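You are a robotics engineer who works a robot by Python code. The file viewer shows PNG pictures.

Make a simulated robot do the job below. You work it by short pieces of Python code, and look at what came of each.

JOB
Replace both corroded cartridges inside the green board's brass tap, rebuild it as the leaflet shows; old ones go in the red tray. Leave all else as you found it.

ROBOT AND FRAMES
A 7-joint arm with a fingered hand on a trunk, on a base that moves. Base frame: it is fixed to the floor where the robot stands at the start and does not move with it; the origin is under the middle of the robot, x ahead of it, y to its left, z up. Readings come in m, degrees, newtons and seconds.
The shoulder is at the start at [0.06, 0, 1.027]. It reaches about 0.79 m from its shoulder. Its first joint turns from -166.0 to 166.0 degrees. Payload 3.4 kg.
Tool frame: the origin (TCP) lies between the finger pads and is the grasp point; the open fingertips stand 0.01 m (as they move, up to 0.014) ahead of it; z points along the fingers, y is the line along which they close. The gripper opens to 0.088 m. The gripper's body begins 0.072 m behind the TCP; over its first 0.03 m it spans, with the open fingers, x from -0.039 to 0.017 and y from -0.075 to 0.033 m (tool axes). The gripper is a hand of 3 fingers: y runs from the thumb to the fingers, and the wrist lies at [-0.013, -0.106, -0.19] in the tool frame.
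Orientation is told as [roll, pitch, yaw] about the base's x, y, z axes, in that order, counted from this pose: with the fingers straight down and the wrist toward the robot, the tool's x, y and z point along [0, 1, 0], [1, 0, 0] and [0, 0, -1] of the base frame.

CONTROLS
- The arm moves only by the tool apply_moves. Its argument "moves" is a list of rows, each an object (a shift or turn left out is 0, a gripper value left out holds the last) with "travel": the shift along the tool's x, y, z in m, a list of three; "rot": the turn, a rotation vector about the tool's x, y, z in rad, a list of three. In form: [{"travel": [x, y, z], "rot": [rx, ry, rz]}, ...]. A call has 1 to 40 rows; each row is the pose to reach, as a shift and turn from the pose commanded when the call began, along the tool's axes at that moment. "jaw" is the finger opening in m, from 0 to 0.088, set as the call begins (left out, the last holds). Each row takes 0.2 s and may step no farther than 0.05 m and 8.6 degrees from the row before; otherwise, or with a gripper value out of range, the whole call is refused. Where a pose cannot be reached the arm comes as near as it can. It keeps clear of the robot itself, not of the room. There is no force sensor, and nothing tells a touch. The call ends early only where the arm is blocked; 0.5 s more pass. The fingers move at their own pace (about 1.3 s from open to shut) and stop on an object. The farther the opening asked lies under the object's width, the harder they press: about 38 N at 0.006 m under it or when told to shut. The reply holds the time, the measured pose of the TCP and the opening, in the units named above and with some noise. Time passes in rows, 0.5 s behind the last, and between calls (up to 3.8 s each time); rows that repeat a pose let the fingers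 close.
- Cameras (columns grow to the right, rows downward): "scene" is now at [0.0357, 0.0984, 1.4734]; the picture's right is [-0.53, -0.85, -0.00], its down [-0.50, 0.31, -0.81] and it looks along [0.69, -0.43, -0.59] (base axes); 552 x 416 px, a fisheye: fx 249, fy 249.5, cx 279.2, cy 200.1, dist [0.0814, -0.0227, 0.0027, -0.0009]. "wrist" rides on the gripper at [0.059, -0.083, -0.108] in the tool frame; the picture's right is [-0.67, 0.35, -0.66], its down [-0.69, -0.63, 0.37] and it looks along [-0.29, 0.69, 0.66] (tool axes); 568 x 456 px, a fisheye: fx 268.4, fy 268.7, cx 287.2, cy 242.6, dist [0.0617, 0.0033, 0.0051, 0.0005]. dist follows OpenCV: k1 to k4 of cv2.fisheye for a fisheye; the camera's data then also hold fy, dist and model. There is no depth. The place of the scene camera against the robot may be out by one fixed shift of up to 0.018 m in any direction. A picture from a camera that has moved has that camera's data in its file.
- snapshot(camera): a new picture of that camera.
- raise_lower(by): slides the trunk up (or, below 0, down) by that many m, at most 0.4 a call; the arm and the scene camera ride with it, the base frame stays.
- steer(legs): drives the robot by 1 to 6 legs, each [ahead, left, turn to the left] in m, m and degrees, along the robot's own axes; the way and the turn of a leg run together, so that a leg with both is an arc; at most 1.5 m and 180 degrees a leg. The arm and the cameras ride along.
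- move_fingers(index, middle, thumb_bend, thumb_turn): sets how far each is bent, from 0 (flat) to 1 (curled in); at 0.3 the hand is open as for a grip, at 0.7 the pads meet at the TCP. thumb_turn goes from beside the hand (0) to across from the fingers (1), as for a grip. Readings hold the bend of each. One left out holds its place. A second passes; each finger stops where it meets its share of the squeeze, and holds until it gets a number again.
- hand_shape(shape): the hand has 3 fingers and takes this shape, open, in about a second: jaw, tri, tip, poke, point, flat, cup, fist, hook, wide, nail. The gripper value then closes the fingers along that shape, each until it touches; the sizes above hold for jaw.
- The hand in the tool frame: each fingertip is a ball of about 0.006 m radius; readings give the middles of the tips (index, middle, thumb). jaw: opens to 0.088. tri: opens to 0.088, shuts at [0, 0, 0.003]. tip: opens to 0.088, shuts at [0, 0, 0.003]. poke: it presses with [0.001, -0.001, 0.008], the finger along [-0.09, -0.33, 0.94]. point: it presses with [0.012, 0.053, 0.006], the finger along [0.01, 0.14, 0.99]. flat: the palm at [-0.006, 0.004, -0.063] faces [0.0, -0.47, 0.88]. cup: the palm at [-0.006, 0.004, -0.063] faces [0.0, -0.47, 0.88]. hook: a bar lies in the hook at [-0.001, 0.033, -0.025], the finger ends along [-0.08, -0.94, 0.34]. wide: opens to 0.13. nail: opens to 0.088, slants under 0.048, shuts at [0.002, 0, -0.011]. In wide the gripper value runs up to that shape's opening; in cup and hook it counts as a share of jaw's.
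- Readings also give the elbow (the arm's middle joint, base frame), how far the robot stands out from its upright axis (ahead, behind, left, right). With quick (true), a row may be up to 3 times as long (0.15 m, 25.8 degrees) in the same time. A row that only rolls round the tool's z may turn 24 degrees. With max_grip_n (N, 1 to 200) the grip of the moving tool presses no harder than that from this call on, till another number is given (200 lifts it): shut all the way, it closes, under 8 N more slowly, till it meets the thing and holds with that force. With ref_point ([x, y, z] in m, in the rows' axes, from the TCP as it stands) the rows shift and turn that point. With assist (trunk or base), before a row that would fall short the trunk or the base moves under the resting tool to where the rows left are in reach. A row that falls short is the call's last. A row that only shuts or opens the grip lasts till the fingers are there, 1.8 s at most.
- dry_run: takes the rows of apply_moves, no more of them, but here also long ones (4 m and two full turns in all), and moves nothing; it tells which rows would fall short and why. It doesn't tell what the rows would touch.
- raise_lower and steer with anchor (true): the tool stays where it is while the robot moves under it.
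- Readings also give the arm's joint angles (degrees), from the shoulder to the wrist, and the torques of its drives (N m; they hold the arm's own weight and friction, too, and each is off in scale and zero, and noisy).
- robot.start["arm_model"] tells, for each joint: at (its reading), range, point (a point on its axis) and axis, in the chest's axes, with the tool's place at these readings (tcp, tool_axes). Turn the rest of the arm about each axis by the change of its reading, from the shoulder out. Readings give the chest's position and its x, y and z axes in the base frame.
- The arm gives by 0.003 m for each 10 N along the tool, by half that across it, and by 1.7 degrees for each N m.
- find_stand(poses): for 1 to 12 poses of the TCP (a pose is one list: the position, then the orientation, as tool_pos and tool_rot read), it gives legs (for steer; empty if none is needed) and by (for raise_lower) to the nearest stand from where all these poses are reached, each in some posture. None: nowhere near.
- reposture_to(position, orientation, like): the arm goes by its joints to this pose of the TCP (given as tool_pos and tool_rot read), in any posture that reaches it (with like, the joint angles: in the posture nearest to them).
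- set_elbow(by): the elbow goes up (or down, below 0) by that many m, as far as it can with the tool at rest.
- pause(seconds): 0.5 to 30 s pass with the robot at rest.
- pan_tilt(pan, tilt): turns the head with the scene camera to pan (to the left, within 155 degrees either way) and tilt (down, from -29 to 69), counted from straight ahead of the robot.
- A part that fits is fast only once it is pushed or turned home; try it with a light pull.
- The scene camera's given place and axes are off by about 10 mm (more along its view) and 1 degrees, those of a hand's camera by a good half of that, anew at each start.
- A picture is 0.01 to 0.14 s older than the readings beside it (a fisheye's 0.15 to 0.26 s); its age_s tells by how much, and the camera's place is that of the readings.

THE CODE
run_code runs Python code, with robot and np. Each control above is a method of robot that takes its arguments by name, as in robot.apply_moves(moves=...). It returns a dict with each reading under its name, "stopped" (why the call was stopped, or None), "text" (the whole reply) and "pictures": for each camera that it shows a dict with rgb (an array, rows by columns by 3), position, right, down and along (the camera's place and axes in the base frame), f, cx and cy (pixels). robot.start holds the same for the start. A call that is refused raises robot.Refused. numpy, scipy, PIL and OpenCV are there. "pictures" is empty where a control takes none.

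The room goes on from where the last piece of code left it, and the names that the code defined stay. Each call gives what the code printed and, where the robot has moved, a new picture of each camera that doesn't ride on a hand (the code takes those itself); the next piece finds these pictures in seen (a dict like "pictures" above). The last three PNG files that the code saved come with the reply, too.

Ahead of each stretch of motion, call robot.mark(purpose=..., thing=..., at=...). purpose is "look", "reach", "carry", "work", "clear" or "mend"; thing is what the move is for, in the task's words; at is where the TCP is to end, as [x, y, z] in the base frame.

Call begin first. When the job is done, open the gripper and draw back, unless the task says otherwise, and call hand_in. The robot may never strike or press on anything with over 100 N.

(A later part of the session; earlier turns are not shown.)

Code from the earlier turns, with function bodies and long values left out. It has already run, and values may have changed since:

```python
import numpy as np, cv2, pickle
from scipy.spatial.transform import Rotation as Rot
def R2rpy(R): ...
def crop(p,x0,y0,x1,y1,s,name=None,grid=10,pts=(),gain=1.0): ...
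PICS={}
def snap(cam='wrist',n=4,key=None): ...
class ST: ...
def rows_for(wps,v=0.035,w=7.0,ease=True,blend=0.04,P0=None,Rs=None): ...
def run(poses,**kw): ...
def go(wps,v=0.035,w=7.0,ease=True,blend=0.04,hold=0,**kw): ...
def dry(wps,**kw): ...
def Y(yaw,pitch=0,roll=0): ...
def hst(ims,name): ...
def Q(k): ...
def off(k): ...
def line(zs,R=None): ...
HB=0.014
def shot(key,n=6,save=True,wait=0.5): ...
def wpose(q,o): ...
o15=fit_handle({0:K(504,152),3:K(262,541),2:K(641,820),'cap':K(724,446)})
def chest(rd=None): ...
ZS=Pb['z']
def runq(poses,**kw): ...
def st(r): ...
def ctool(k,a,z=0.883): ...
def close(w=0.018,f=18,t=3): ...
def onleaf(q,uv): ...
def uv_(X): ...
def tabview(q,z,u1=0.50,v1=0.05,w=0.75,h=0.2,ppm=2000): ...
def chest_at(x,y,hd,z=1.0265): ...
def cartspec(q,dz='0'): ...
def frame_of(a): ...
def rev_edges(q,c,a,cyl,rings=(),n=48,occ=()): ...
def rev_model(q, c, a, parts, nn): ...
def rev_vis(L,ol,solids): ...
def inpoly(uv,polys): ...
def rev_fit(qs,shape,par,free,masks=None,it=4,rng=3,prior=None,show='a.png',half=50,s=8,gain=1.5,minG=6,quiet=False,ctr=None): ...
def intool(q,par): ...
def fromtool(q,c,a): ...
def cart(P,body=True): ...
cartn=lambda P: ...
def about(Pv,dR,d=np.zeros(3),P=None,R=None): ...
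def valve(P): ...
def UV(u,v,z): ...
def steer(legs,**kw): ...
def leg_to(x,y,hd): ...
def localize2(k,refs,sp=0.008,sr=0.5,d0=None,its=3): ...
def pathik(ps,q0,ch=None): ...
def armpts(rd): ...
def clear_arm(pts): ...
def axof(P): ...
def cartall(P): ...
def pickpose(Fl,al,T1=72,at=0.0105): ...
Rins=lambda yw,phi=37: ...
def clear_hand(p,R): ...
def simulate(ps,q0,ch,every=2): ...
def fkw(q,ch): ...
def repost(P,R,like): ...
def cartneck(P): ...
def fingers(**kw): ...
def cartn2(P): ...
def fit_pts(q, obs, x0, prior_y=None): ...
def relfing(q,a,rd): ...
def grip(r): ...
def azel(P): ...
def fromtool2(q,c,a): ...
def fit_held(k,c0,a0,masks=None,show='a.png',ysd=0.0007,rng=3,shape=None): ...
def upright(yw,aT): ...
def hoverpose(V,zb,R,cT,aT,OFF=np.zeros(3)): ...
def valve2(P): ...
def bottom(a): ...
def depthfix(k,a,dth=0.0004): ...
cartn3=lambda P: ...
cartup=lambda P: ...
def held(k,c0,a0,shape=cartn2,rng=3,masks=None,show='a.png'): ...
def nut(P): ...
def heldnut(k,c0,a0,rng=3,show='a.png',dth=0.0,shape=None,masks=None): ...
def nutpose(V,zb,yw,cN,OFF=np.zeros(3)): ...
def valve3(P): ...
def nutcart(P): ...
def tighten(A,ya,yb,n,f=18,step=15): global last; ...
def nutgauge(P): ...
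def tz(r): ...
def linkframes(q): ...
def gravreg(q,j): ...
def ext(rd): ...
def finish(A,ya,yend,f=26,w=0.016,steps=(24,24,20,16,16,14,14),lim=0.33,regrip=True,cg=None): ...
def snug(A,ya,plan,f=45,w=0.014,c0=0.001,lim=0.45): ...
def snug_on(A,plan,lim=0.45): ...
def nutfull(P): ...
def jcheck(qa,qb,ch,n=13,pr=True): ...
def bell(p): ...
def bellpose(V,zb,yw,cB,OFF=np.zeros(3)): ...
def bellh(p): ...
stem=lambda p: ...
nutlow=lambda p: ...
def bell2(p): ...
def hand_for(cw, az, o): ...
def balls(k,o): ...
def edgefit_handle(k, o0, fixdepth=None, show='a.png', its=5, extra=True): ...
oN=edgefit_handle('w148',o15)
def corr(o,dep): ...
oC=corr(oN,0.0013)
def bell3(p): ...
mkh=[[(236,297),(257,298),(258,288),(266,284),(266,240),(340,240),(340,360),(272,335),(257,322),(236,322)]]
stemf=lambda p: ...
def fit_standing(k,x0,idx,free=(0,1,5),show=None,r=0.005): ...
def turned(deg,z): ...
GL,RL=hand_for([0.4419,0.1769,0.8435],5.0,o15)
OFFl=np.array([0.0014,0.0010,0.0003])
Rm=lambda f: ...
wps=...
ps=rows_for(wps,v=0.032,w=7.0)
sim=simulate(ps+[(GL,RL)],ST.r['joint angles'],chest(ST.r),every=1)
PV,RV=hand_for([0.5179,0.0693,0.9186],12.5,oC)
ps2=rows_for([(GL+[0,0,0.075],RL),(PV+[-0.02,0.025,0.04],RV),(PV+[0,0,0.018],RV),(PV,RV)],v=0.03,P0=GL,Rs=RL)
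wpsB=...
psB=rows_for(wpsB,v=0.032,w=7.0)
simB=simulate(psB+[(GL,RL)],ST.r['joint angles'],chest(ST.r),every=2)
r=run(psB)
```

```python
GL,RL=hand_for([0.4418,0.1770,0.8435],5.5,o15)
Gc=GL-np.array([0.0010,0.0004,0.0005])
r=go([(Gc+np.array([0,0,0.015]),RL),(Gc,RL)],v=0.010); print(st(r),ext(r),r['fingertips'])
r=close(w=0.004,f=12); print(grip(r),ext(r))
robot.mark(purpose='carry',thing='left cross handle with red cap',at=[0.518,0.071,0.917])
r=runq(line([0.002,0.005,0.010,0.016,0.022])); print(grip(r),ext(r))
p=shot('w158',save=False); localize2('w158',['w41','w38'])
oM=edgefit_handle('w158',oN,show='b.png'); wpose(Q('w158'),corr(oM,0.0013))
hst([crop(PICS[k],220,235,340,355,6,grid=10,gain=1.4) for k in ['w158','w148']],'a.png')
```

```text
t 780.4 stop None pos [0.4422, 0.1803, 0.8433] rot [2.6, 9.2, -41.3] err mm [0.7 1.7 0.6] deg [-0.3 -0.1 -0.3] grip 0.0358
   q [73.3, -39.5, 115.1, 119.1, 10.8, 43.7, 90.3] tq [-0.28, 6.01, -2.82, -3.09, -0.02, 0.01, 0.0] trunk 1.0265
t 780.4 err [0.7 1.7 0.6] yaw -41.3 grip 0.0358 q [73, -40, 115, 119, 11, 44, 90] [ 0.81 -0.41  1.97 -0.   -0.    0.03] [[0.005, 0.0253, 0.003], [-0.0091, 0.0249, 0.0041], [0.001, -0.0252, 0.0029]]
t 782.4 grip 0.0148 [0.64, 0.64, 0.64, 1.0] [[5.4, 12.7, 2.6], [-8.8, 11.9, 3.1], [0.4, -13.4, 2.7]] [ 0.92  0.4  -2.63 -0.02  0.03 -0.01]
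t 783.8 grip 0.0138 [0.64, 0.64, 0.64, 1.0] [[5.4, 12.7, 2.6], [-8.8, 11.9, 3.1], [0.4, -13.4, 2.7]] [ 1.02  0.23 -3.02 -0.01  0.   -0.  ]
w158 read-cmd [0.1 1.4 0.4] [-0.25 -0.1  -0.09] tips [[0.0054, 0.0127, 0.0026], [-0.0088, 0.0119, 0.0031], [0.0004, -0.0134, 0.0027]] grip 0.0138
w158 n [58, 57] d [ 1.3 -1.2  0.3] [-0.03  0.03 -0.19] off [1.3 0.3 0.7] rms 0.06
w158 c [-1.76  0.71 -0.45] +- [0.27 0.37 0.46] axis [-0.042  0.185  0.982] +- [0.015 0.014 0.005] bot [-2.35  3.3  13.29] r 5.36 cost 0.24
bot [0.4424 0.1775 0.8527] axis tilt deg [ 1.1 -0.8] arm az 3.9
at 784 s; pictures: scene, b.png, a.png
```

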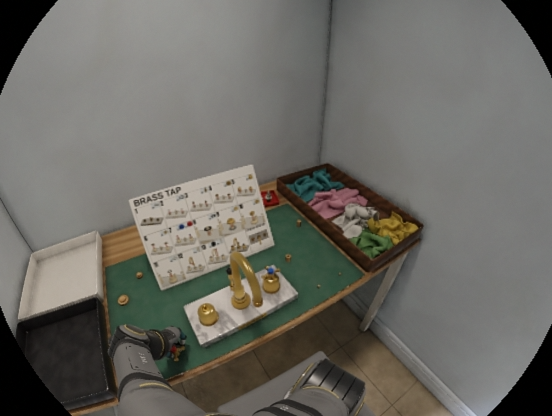

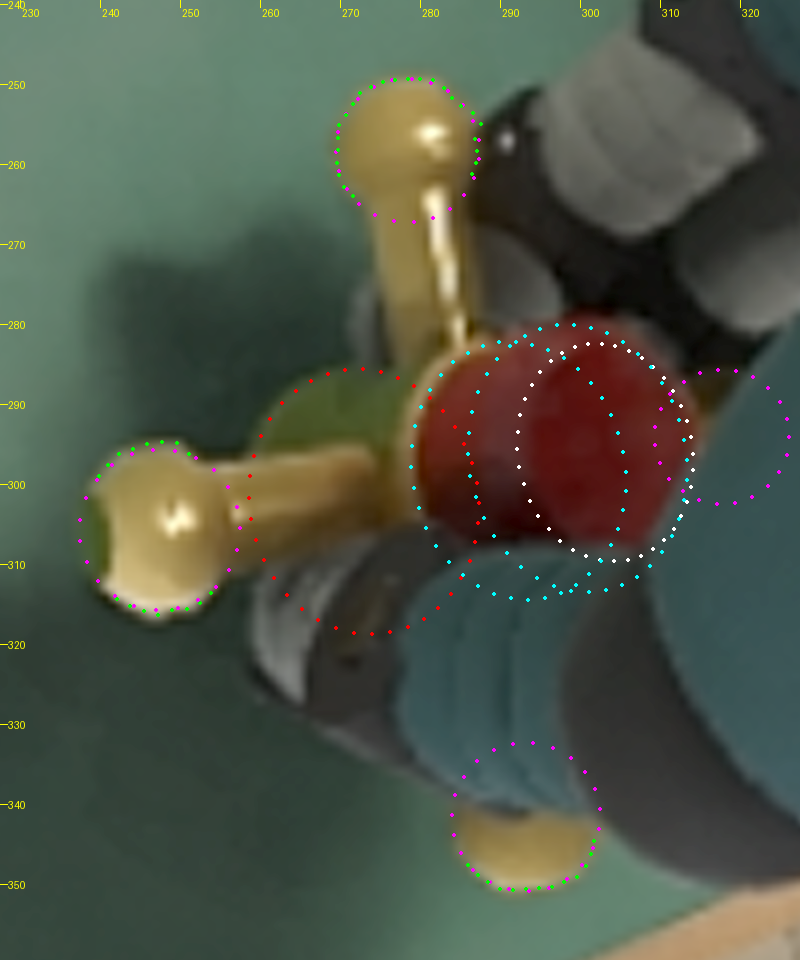

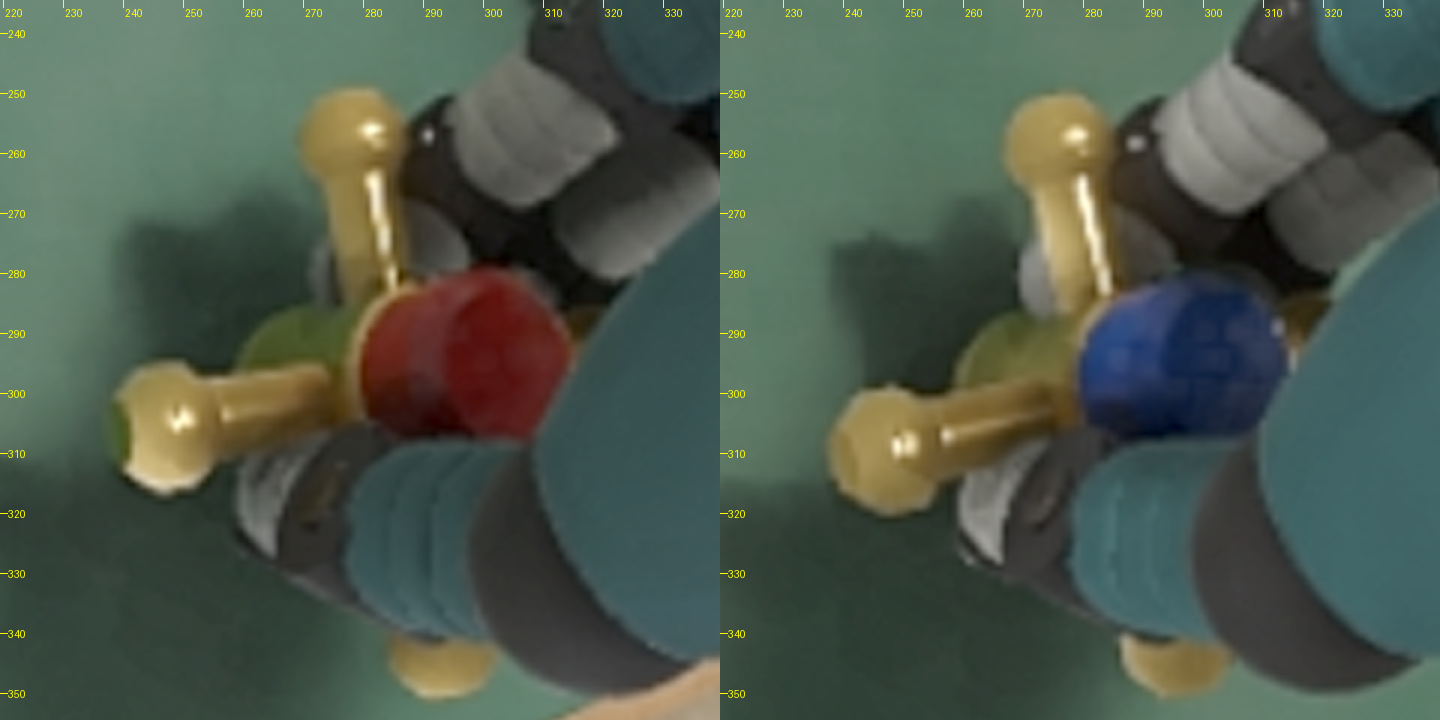

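```python
s_=rev_fit([Q('w140'),Q('w157'),Q('w158'),Q('w146'),Q('w153')],stemf,dict(x=0.5179,y=0.0693,z=ZS),['x','y','z'],show='b.png',half=20,s=8,it=6,rng=1.5)
SL=np.array([s_['x'],s_['y']]); 
oC=corr(oM,0.0016); print(np.round(oC['c']*1e3,1),np.round(oC['bot']*1e3,1))
assert np.linalg.norm(SL-[0.5179,0.0693])<0.0012
Pt,Rt=hand_for([*SL,0.9235+HB],12.0,oC); print(Pt,R2rpy(Rt),clear_hand(Pt,Rt),clear_hand(Pt-[0,0,0.022],Rt))
Pt=Pt-np.array([0.0010,0.0002,0.0])
wps=[(np.array([0.447,0.172,0.925]),ST.R),(np.array([0.497,0.100,0.955]),Rt),(Pt,Rt)]
r=go(wps,v=0.024); print(st(r),grip(r))
p=shot('w159'); localize2('w159',['w42','w38']); q=Q('w159'); print(off('w159'))
wpose(q,oC)
o=edgefit_handle('w159',oM); wpose(q,corr(o,0.0016))
b=rev_fit([q],bell3,dict(x=SL[0],y=SL[1],z=ZS),['x','y'],masks=[mkh],show=None,half=55,s=8,it=6,rng=1.5)
```

```text
{'x': '0.5177+-0.05', 'y': '0.0684+-0.07', 'z': '0.8563+-0.06'} n 170 cost 1.31
[-1.1 -0.2 -1.6] [-1.7  2.4 12.1]
[0.51827683 0.06947363 0.93593017] [  2.46267649  10.67467738 -33.23755492] (np.float64(0.03632540928897969), np.float64(0.12838725342916535)) (np.float64(0.03246330700776083), np.float64(0.10638725342916533))
t 786.8 stop None pos [0.5188, 0.0701, 0.9366] rot [2.6, 10.9, -33.1] err mm [1.5 0.8 0.7] deg [0.2 0.1 0.1] grip 0.0137
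   q [67.8, -13.1, 88.8, 123.3, -13.3, 44.1, 73.9] tq [0.48, 1.01, -1.03, -5.02, -0.28, -0.25, 0.04] trunk 1.0262
t 786.8 err [1.5 0.8 0.7] yaw -33.1 grip 0.0137 q [68, -13, 89, 123, -13, 44, 74] t 786.8 grip 0.0137 [0.64, 0.64, 0.64, 1.0] [[5.4, 12.7, 2.6], [-8.8, 11.9, 3.1], [0.4, -13.4, 2.7]]
w159 read-cmd [1.3 0.3 1.1] [0.18 0.04 0.06] tips [[0.0054, 0.0127, 0.0026], [-0.0088, 0.0119, 0.0031], [0.0004, -0.0134, 0.0027]] grip 0.0137
w159 n [54, 60] d [ 0.1 -0.3  1. ] [ 0.    0.08 -0.14] off [ 1.4 -0.   2.1] rms 0.08
[ 1.42073933e-03 -3.26876563e-05  2.10917588e-03]
bot [0.5181 0.0682 0.9256] axis tilt deg [-0.1  0.2] arm az 11.9
w159 c [-1.94  1.13 -0.2 ] +- [0.29 0.39 0.49] axis [-0.043  0.177  0.983] +- [0.014 0.015 0.005] bot [-2.54  3.6  13.57] r 5.37 cost 0.25
bot [0.5182 0.068  0.9253] axis tilt deg [-0.6  0.4] arm az 12.0
{'x': '0.5175+-0.05', 'y': '0.0695+-0.06'} n 110 cost 0.97
at 787 s; pictures: scene, b.png, w.png, a.png
```

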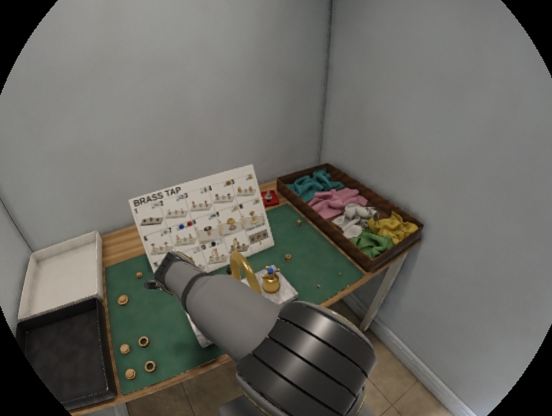

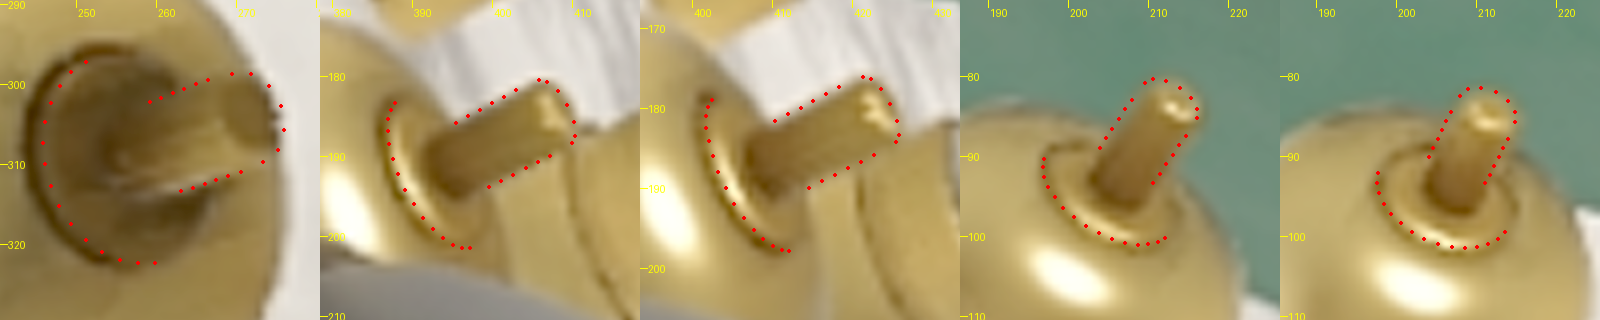

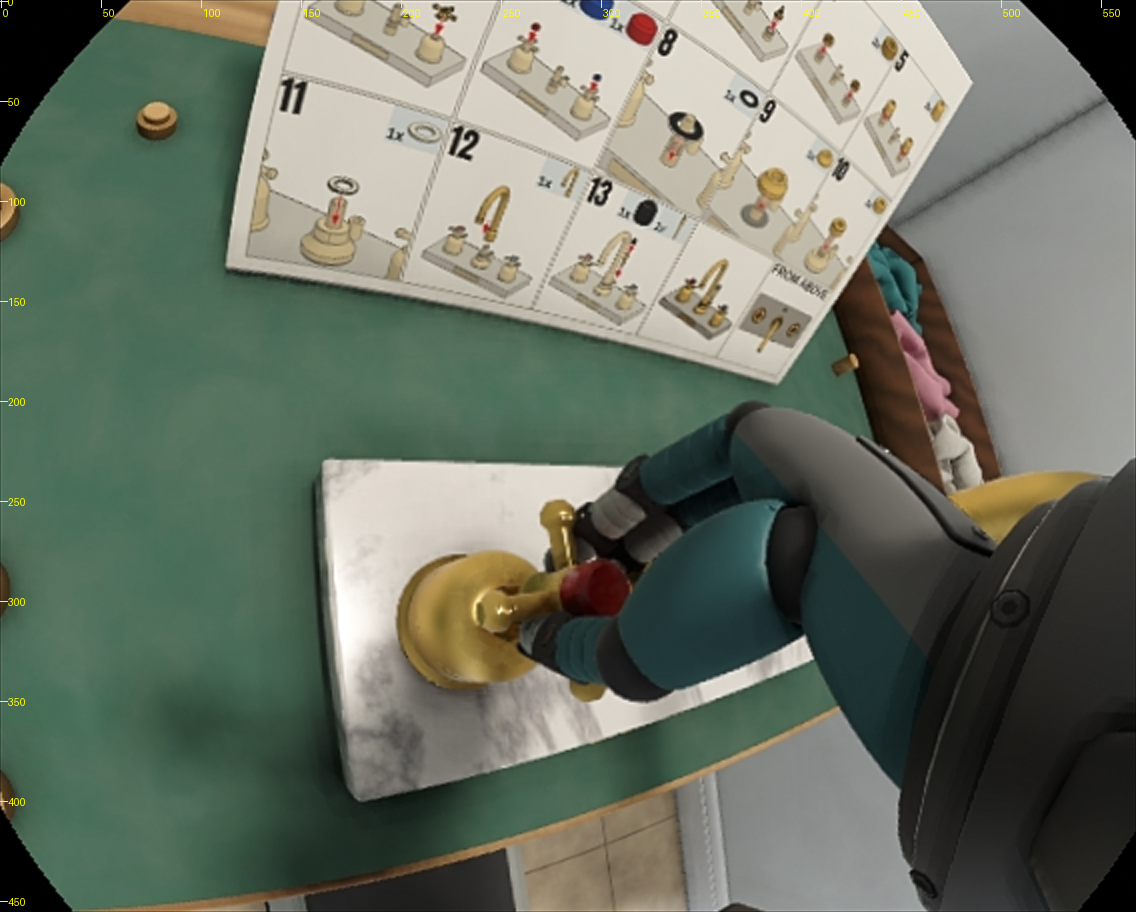

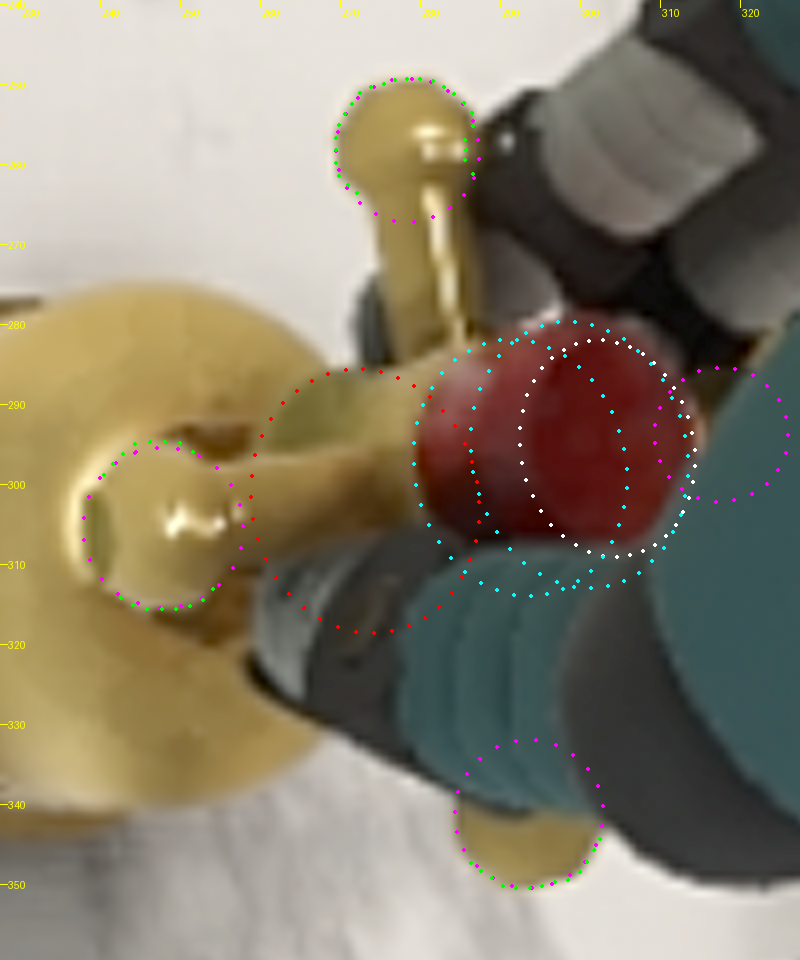

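```python
P0=ST.P.copy(); d=np.array([-0.0006,0.0009,0])
ps=[(P0+d+np.array([0,0,-dz]),ST.R) for dz in [0.001,0.003,0.005,0.007,0.0083,0.0092]]
r=runq(ps); print(st(r),grip(r),ext(r))
p=shot('w160',save=False); localize2('w160',['w42','w38']); q=Q('w160'); print(ext(ST.r))
wpose(q,oC)
o=edgefit_handle('w160',oM,show=None); wpose(q,corr(o,0.0016))
hst([crop(PICS[k],228,240,328,360,7,grid=10,gain=1.4) for k in ['w160','w159']],'a.png')
```

```text
t 789.2 err [-0.7  0.4  1.7] yaw -33.2 grip 0.0137 q [71, -14, 93, 124, -13, 42, 74] t 789.2 grip 0.0137 [0.64, 0.64, 0.64, 1.0] [[5.4, 12.7, 2.6], [-8.6, 12.3, 3.2], [0.4, -13.4, 2.7]] [-0.66  0.82  1.21 -0.02 -0.01 -0.03]
w160 read-cmd [-0.7 -0.1  1.6] [0.19 0.05 0.04] tips [[0.0054, 0.0127, 0.0026], [-0.0086, 0.0123, 0.0032], [0.0004, -0.0134, 0.0027]] grip 0.0137
w160 n [52, 60] d [ 1.9 -0.3  0.3] [-0.    0.08 -0.13] off [ 1.2 -0.4  1.9] rms 0.07
[ 0.13  0.78  0.14 -0.   -0.01 -0.  ]
bot [0.5173 0.0688 0.9162] axis tilt deg [-0.1  0.2] arm az 11.9
w160 c [-2.04  1.2  -0.04] +- [0.33 0.47 0.58] axis [-0.053  0.186  0.981] +- [0.016 0.019 0.006] bot [-2.79  3.79 13.7 ] r 5.4 cost 0.28
bot [0.5174 0.0682 0.9157] axis tilt deg [-0.5 -0.4] arm az 11.8
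at 790 s; pictures: scene, a.png
```

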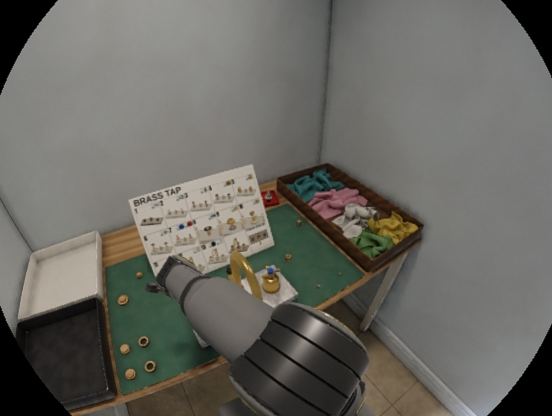

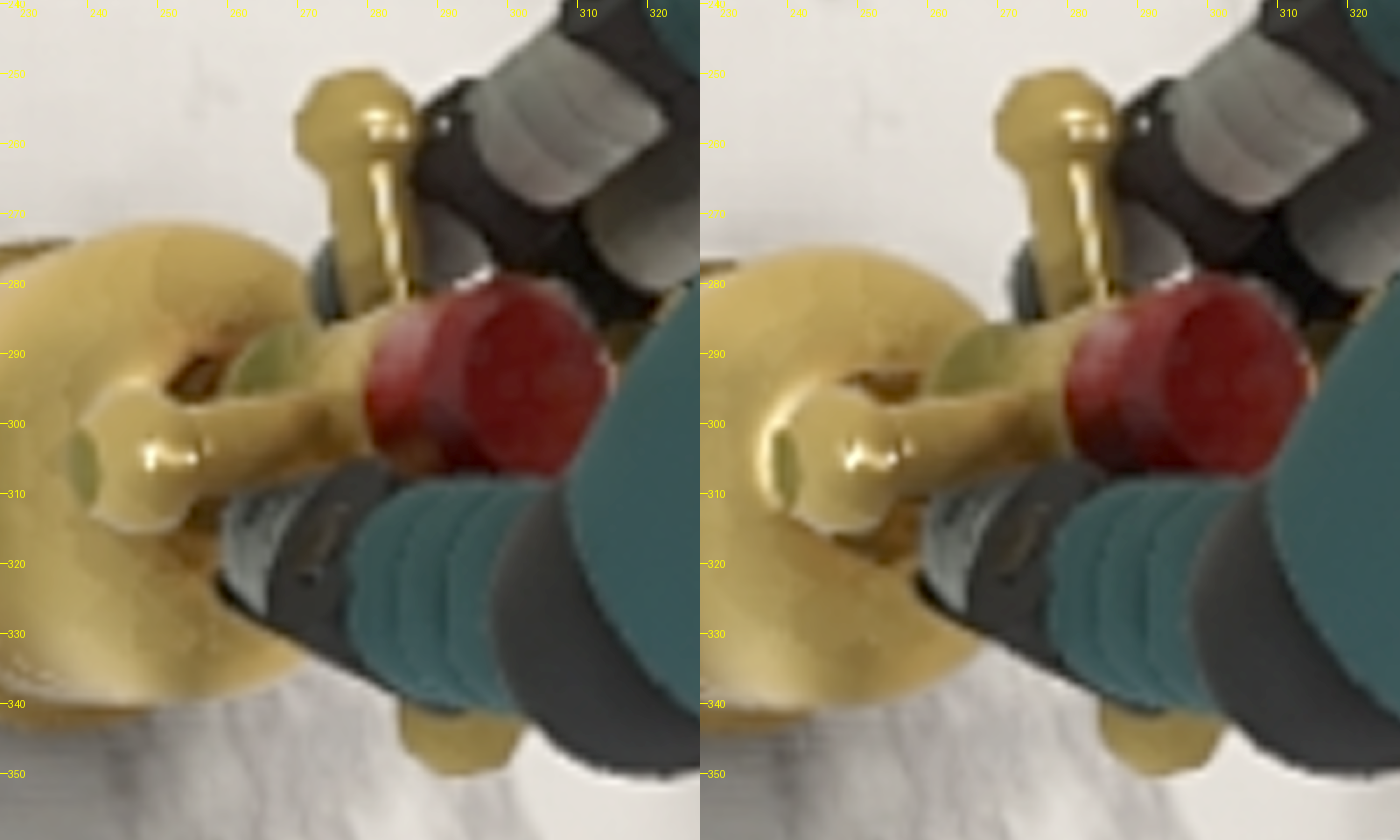

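```python
P0=ST.P.copy(); d=np.array([0.0001,0.0002,0])
r=runq([(P0+d+np.array([0,0,-dz]),ST.R) for dz in [0.0015,0.004,0.007,0.0095,0.011,0.012]]); E=ext(r); print(st(r),grip(r),E)
robot.mark(purpose='work',thing='left cross handle with red cap',at=[ST.P[0],ST.P[1],0.912])
for i in range(3):
    if E[2]<7:
        r=runq(line([-0.0008,-0.0015])); E=ext(r); print(st(r),grip(r),E)
p=shot('w161',save=False); localize2('w161',['w42','w38']); q=Q('w161'); print(ext(ST.r),q['tP'])
o=edgefit_handle('w161',oM,show=None); wpose(q,corr(o,0.0016))
hst([crop(PICS[k],228,240,328,360,7,grid=10,gain=1.4) for k in ['w161','w160']],'a.png')
```

```text
t 791.2 err [ 0.4  0.2 -0.2] yaw -33.2 grip 0.0137 q [76, -16, 97, 125, -11, 40, 74] t 791.2 grip 0.0137 [0.64, 0.64, 0.64, 1.0] [[5.4, 12.7, 2.6], [-8.6, 12.3, 3.2], [0.4, -13.4, 2.7]] [-0.9  -0.14  2.39 -0.02 -0.04 -0.03]
t 791.6 err [-0.3 -0.5  2.3] yaw -33.1 grip 0.0131 q [77, -16, 98, 125, -11, 40, 74] t 791.6 grip 0.0131 [0.65, 0.65, 0.64, 1.0] [[5.2, 11.8, 3.1], [-8.6, 12.3, 3.2], [0.4, -13.4, 2.7]] [-1.85 -0.51  6.89 -0.02 -0.03 -0.03]
t 792.2 err [0.7 0.6 2.5] yaw -33.0 grip 0.0132 q [77, -16, 98, 125, -11, 39, 73] t 792.2 grip 0.0132 [0.65, 0.66, 0.64, 1.0] [[5.2, 11.8, 3.1], [-9.6, 11.8, 3.3], [0.4, -13.4, 2.7]] [-1.3  -0.   10.23 -0.02 -0.03 -0.02]
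w161 read-cmd [1.4 0.1 2.5] [ 0.17 -0.08  0.14] tips [[0.0052, 0.0111, 0.0033], [-0.0096, 0.0118, 0.0033], [0.0004, -0.0134, 0.0027]] grip 0.0132
w161 n [50, 60] d [ 0.6 -0.4  1.1] [ 0.03  0.03 -0.19] off [ 2.  -0.3  3.6] rms 0.11
[-0.32  0.08  7.81 -0.01 -0.    0.02] [0.51874436 0.07010854 0.91529822]
w161 c [-2.2   0.27 -1.79] +- [0.3  0.41 0.52] axis [-0.073  0.189  0.979] +- [0.014 0.016 0.005] bot [-3.22  2.91 11.92] r 5.41 cost 0.25
bot [0.5176 0.0684 0.9042] axis tilt deg [-0.7 -1.4] arm az 12.2
at 793 s; pictures: scene, a.png
```

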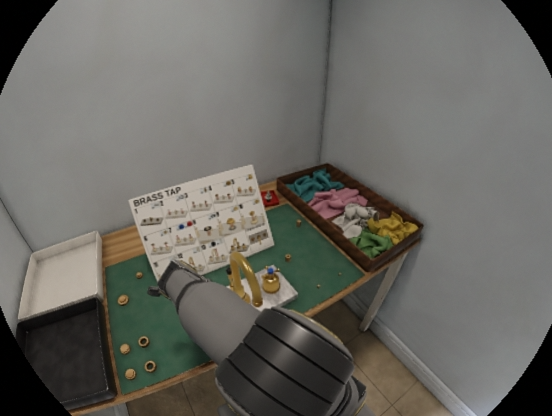

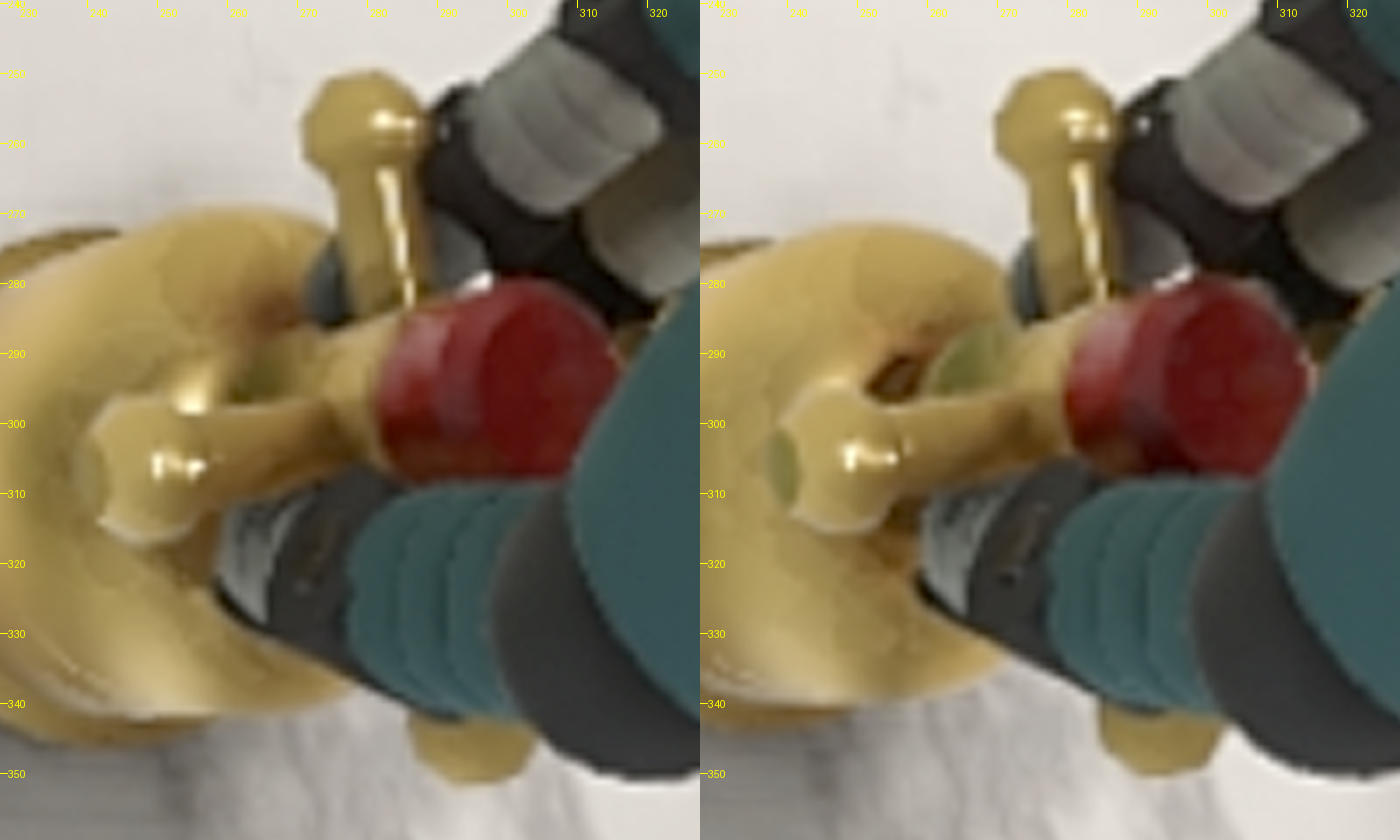

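```python
robot.mark(purpose='clear',thing='left cross handle with red cap',at=[0.517,0.0705,0.965])
P0=ST.P.copy(); R=ST.R.copy()
pre=[(np.array([P0[0]+0.0003,P0[1],z]),R) for z in (0.9130,0.9140,0.9150,0.919,0.928,0.942,0.956,0.965)]
r=runq(pre,jaw=0.038); print(st(r),grip(r))
p=shot('w162',save=True); localize2('w162',['w42','w38']); q=Q('w162')
x=fit_standing('w162',[0.5176,0.0691,0.9186,0,0,np.radians(10)],(0,1,3),show='a.png',free=(0,1,5))
x=fit_standing('w162',[0.5176,0.0691,0.9186,0,0,np.radians(10)],(0,1,3),free=(2,5))
```

```text
t 795.4 err [ 0.2 -1.2  0.4] yaw -33.3 grip 0.0358 q [57, -14, 77, 121, -12, 49, 71] t 795.4 grip 0.0358 [0.53, 0.52, 0.55, 1.0] [[4.4, 25.9, 3.1], [-9.0, 24.6, 4.1], [-0.8, -25.2, 2.6]]
w162 read-cmd [ 0.4 -0.5  0.4] [ 0.31  0.08 -0.02] tips [[0.0044, 0.0259, 0.0031], [-0.009, 0.0246, 0.0041], [-0.0008, -0.0252, 0.0026]] grip 0.0358
w162 n [60, 60] d [ 0.5 -0.3  0.9] [-0.12  0.04 -0.04] off [ 0.9 -0.8  1.3] rms 0.08
w162 [0.5172 0.0693 0.9186] [ 0.   0.  12.4] [-0.  -0.  -0.1  0.   0.1 -0. ]
w162 [0.5176 0.0691 0.918 ] [ 0.   0.  12.5] [-0.1 -0.4 -0.  -0.5 -0.2 -0.5]
at 796 s; pictures: scene, w.png, a.png
```

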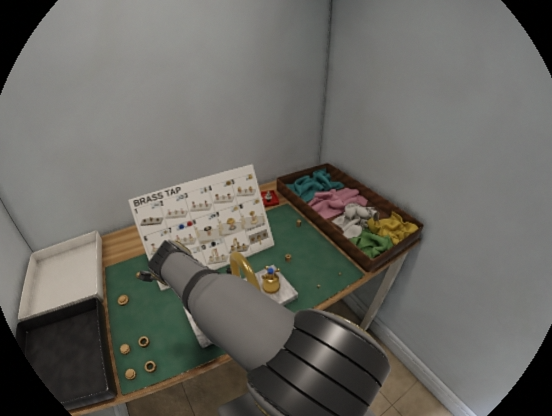

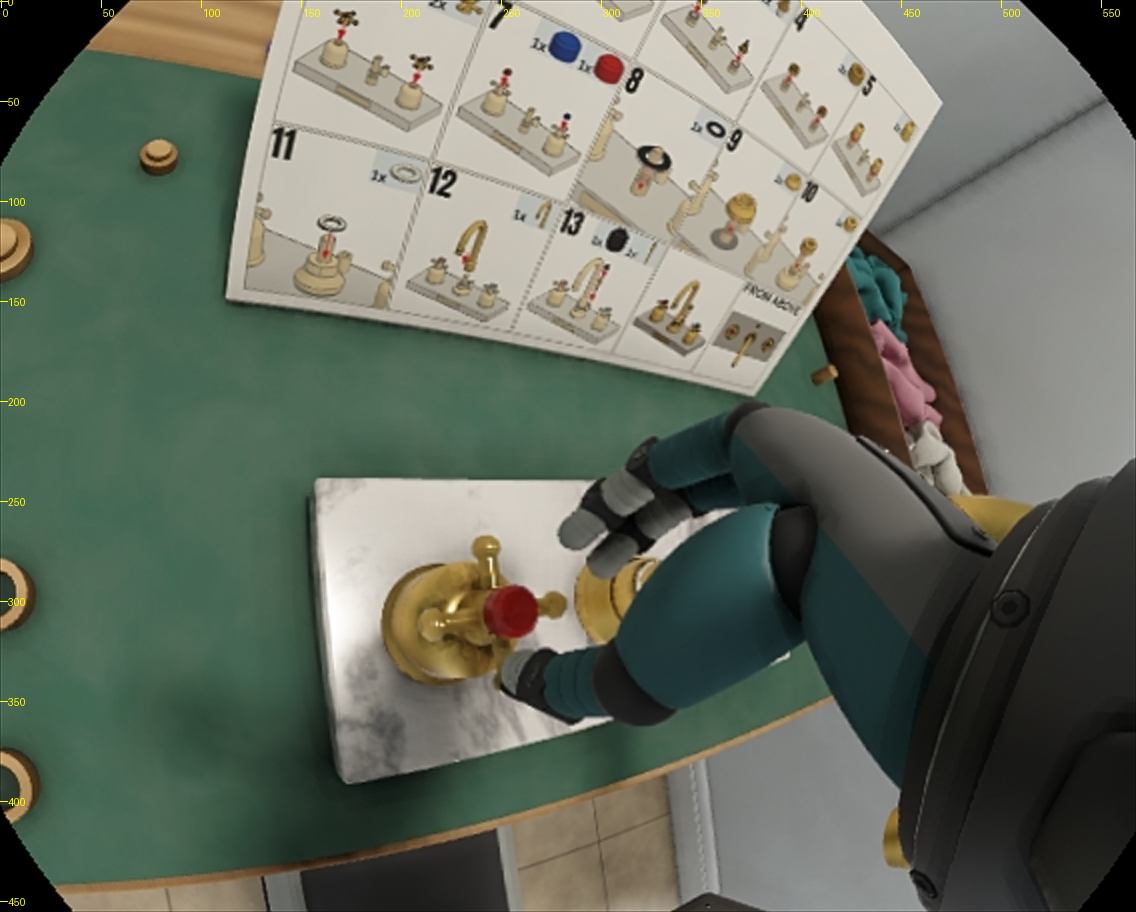

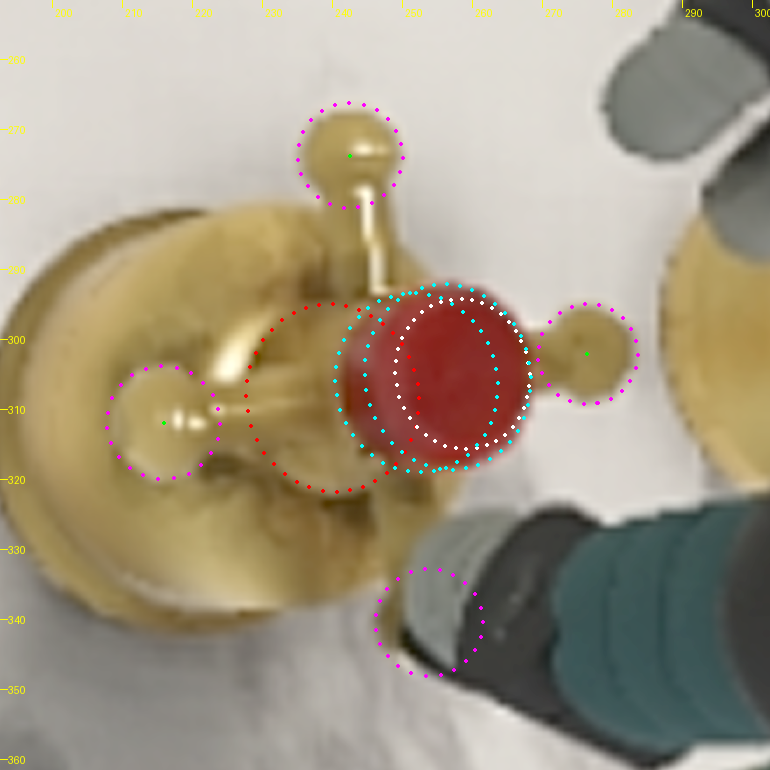

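```python
Pe=np.array([0.44,0.24,1.03]); Re=Y(-22)
robot.mark(purpose='clear',thing='brass tap',at=Pe.tolist())
wps=[(np.array([0.505,0.095,0.995]),ST.R),(Pe,Re)]
ps=rows_for(wps,v=0.03); sim=simulate(ps,ST.r['joint angles'],chest(ST.r),every=2)
r=run(ps,jaw=0.080); print(st(r),grip(r))
p=shot('w163',save=True)
s=snap('scene',6,'sEnd'); crop(s,130,150,400,390,4,'a.png',grid=50)
print([k for k in PICS if k.startswith('s')])
```

```text
0 [0.514 0.077 0.973] [ 55 -15  76 120 -10  51  71] e 0.0 arm-spout 0.128 hand spout/table [0.046 0.166] wrist [0.44 0.1  1.18]
2 [0.497 0.113 0.999] [ 50 -18  76 115  -8  57  72] e 0.0 arm-spout 0.174 hand spout/table [0.088 0.193] wrist [0.42 0.13 1.2 ]
4 [0.475 0.162 1.011] [ 52 -23  85 110  -8  60  75] e 0.0 arm-spout 0.23 hand spout/table [0.144 0.207] wrist [0.39 0.19 1.21]
6 [0.453 0.211 1.023] [ 55 -28  93 103  -6  65  77] e 0.0 arm-spout 0.248 hand spout/table [0.2   0.222] wrist [0.36 0.24 1.22]
8 [0.44 0.24 1.03] [ 57 -31  98  97  -5  67  77] e 0.0 arm-spout 0.248 hand spout/table [0.234 0.231] wrist [0.34 0.27 1.22]
8 [0.44 0.24 1.03] [ 57 -31  98  97  -5  67  77] e 0.0 arm-spout 0.248 hand spout/table [0.234 0.231] wrist [0.34 0.27 1.22]
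t 799.0 stop None pos [0.4402, 0.2405, 1.0285] rot [-0.1, 0.2, -22.1] err mm [ 0.2  0.5 -1.5] deg [-0.   0.2 -0.1] grip 0.081
   q [60.3, -26.3, 103.9, 96.9, -11.1, 68.1, 81.0] tq [-0.27, 5.66, -2.95, -4.49, -0.48, -0.13, 0.0] trunk 1.0265
t 799.0 err [ 0.2  0.5 -1.5] yaw -22.1 grip 0.081 q [60, -26, 104, 97, -11, 68, 81] t 799.0 grip 0.081 [0.33, 0.34, 0.33, 0.98] [[5.3, 46.4, 2.6], [-9.2, 45.2, 3.9], [0.9, -46.6, 1.7]]
w163 read-cmd [ 0.9  0.  -0.9] [ 0.03  0.14 -0.04] tips [[0.0053, 0.0464, 0.0026], [-0.0092, 0.0452, 0.0039], [0.0009, -0.0466, 0.0017]] grip 0.081
['s0', 's1', 's2', 's75', 's78', 's79', 's82', 's83', 's84', 's85', 's86', 'sEnd']
at 799 s; pictures: scene, w.png, a.png
```

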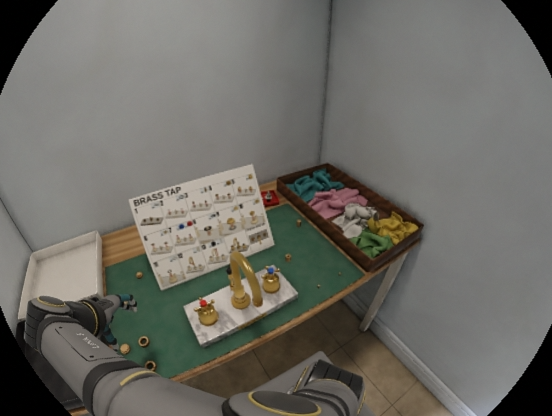

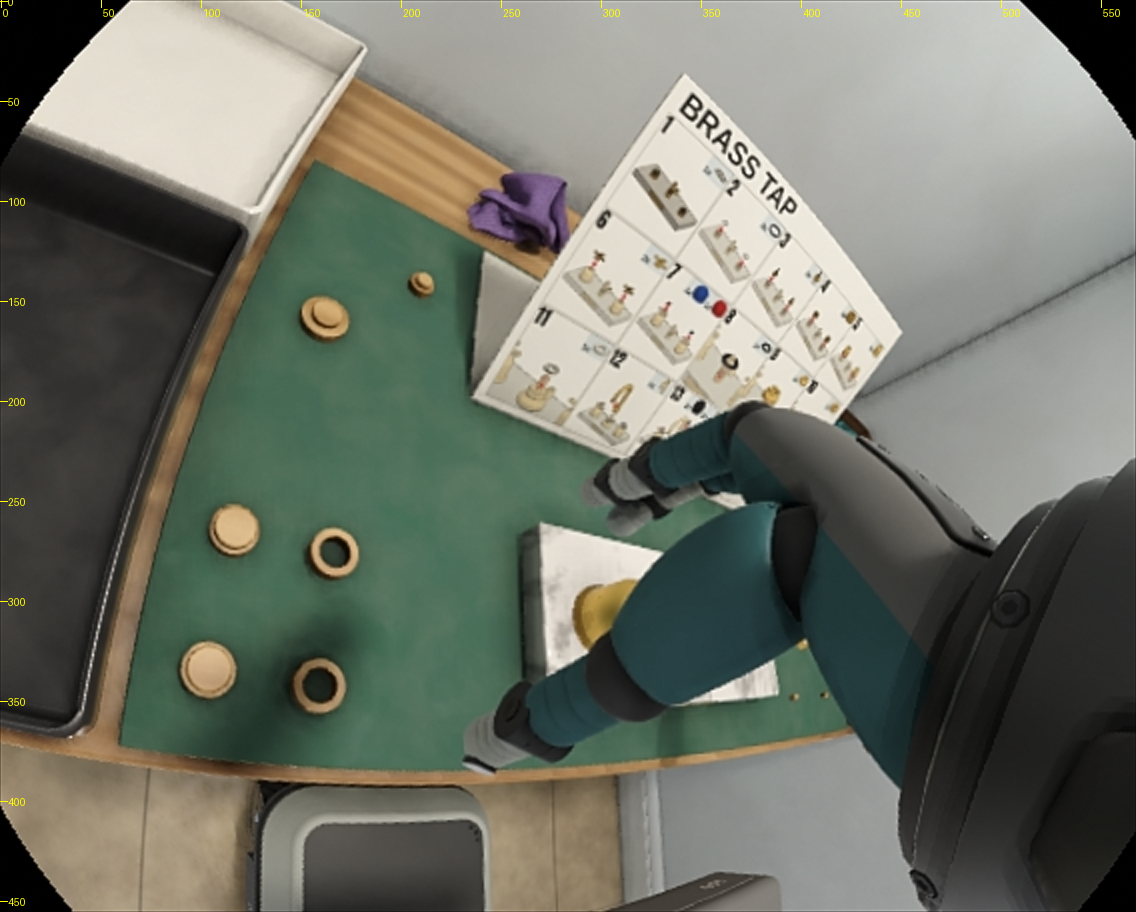

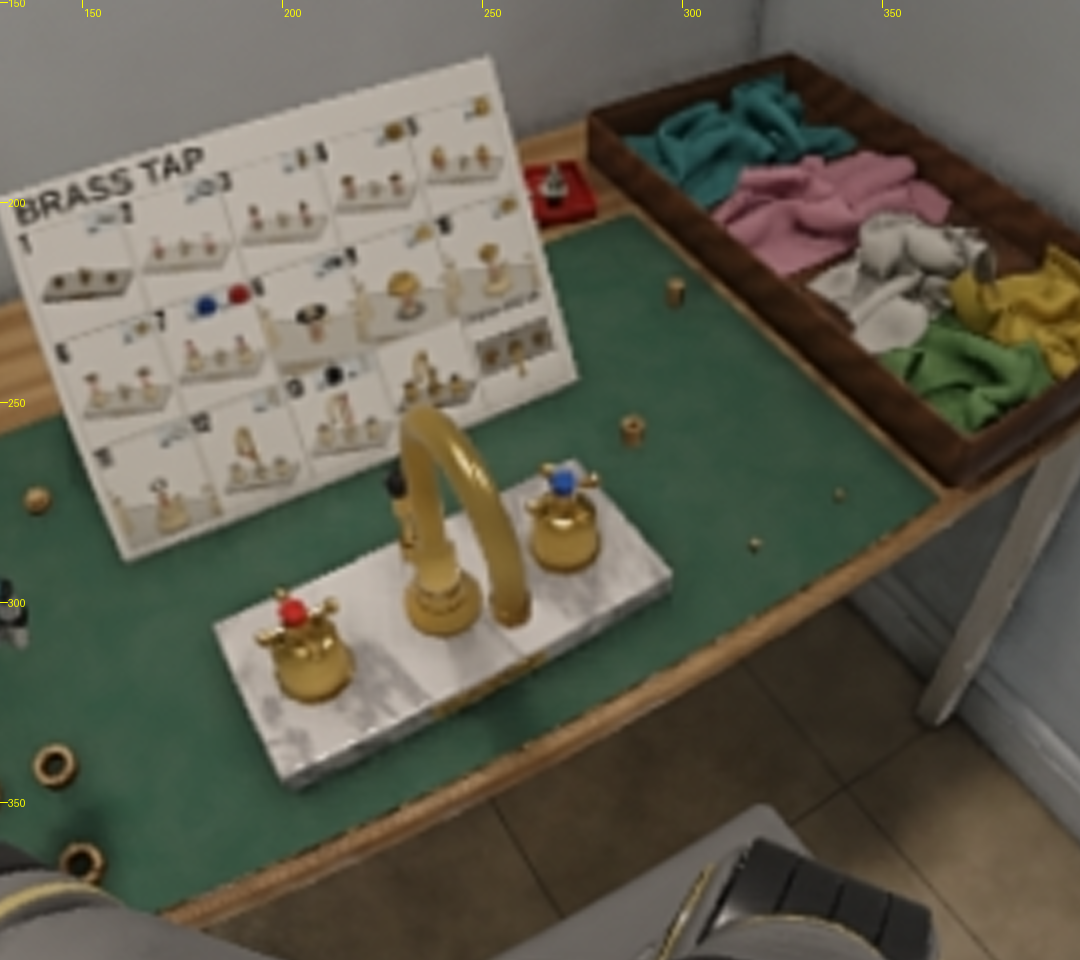

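```python
for k in ('s0','s1','s2','sEnd'): print(k,np.round(PICS[k]['position'],3),np.round(PICS[k]['along'],2))
crop(PICS['s2'],0,130,460,416,2.5,'a.png',grid=50) if False else None
hst([crop(PICS['s2'],130,150,400,390,3,grid=50),crop(PICS['sEnd'],130,150,400,390,3,grid=50)],'a.png')
hst([crop(PICS['w142'],395,350,465,430,8,grid=10,gain=1.4),crop(PICS['sEnd'],250,175,300,232,11,grid=10,gain=1.3)],'b.png')
hst([crop(PICS[k],x-40,y-40,x+40,y+40,5,grid=10,gain=1.3) for k,x,y in (('w38',245,315),('w162',248,305),('w4',243,312),('w156',250,305))],'c.png')
```

```text
s0 [0.036 0.098 1.473] [ 0.69 -0.43 -0.59]
s1 [0.149 0.003 1.473] [ 0.74 -0.32 -0.59]
s2 [0.148 0.003 1.473] [ 0.74 -0.32 -0.59]
sEnd [0.153 0.006 1.472] [ 0.74 -0.32 -0.59]
at 799 s; pictures: a.png, b.png, c.png
```

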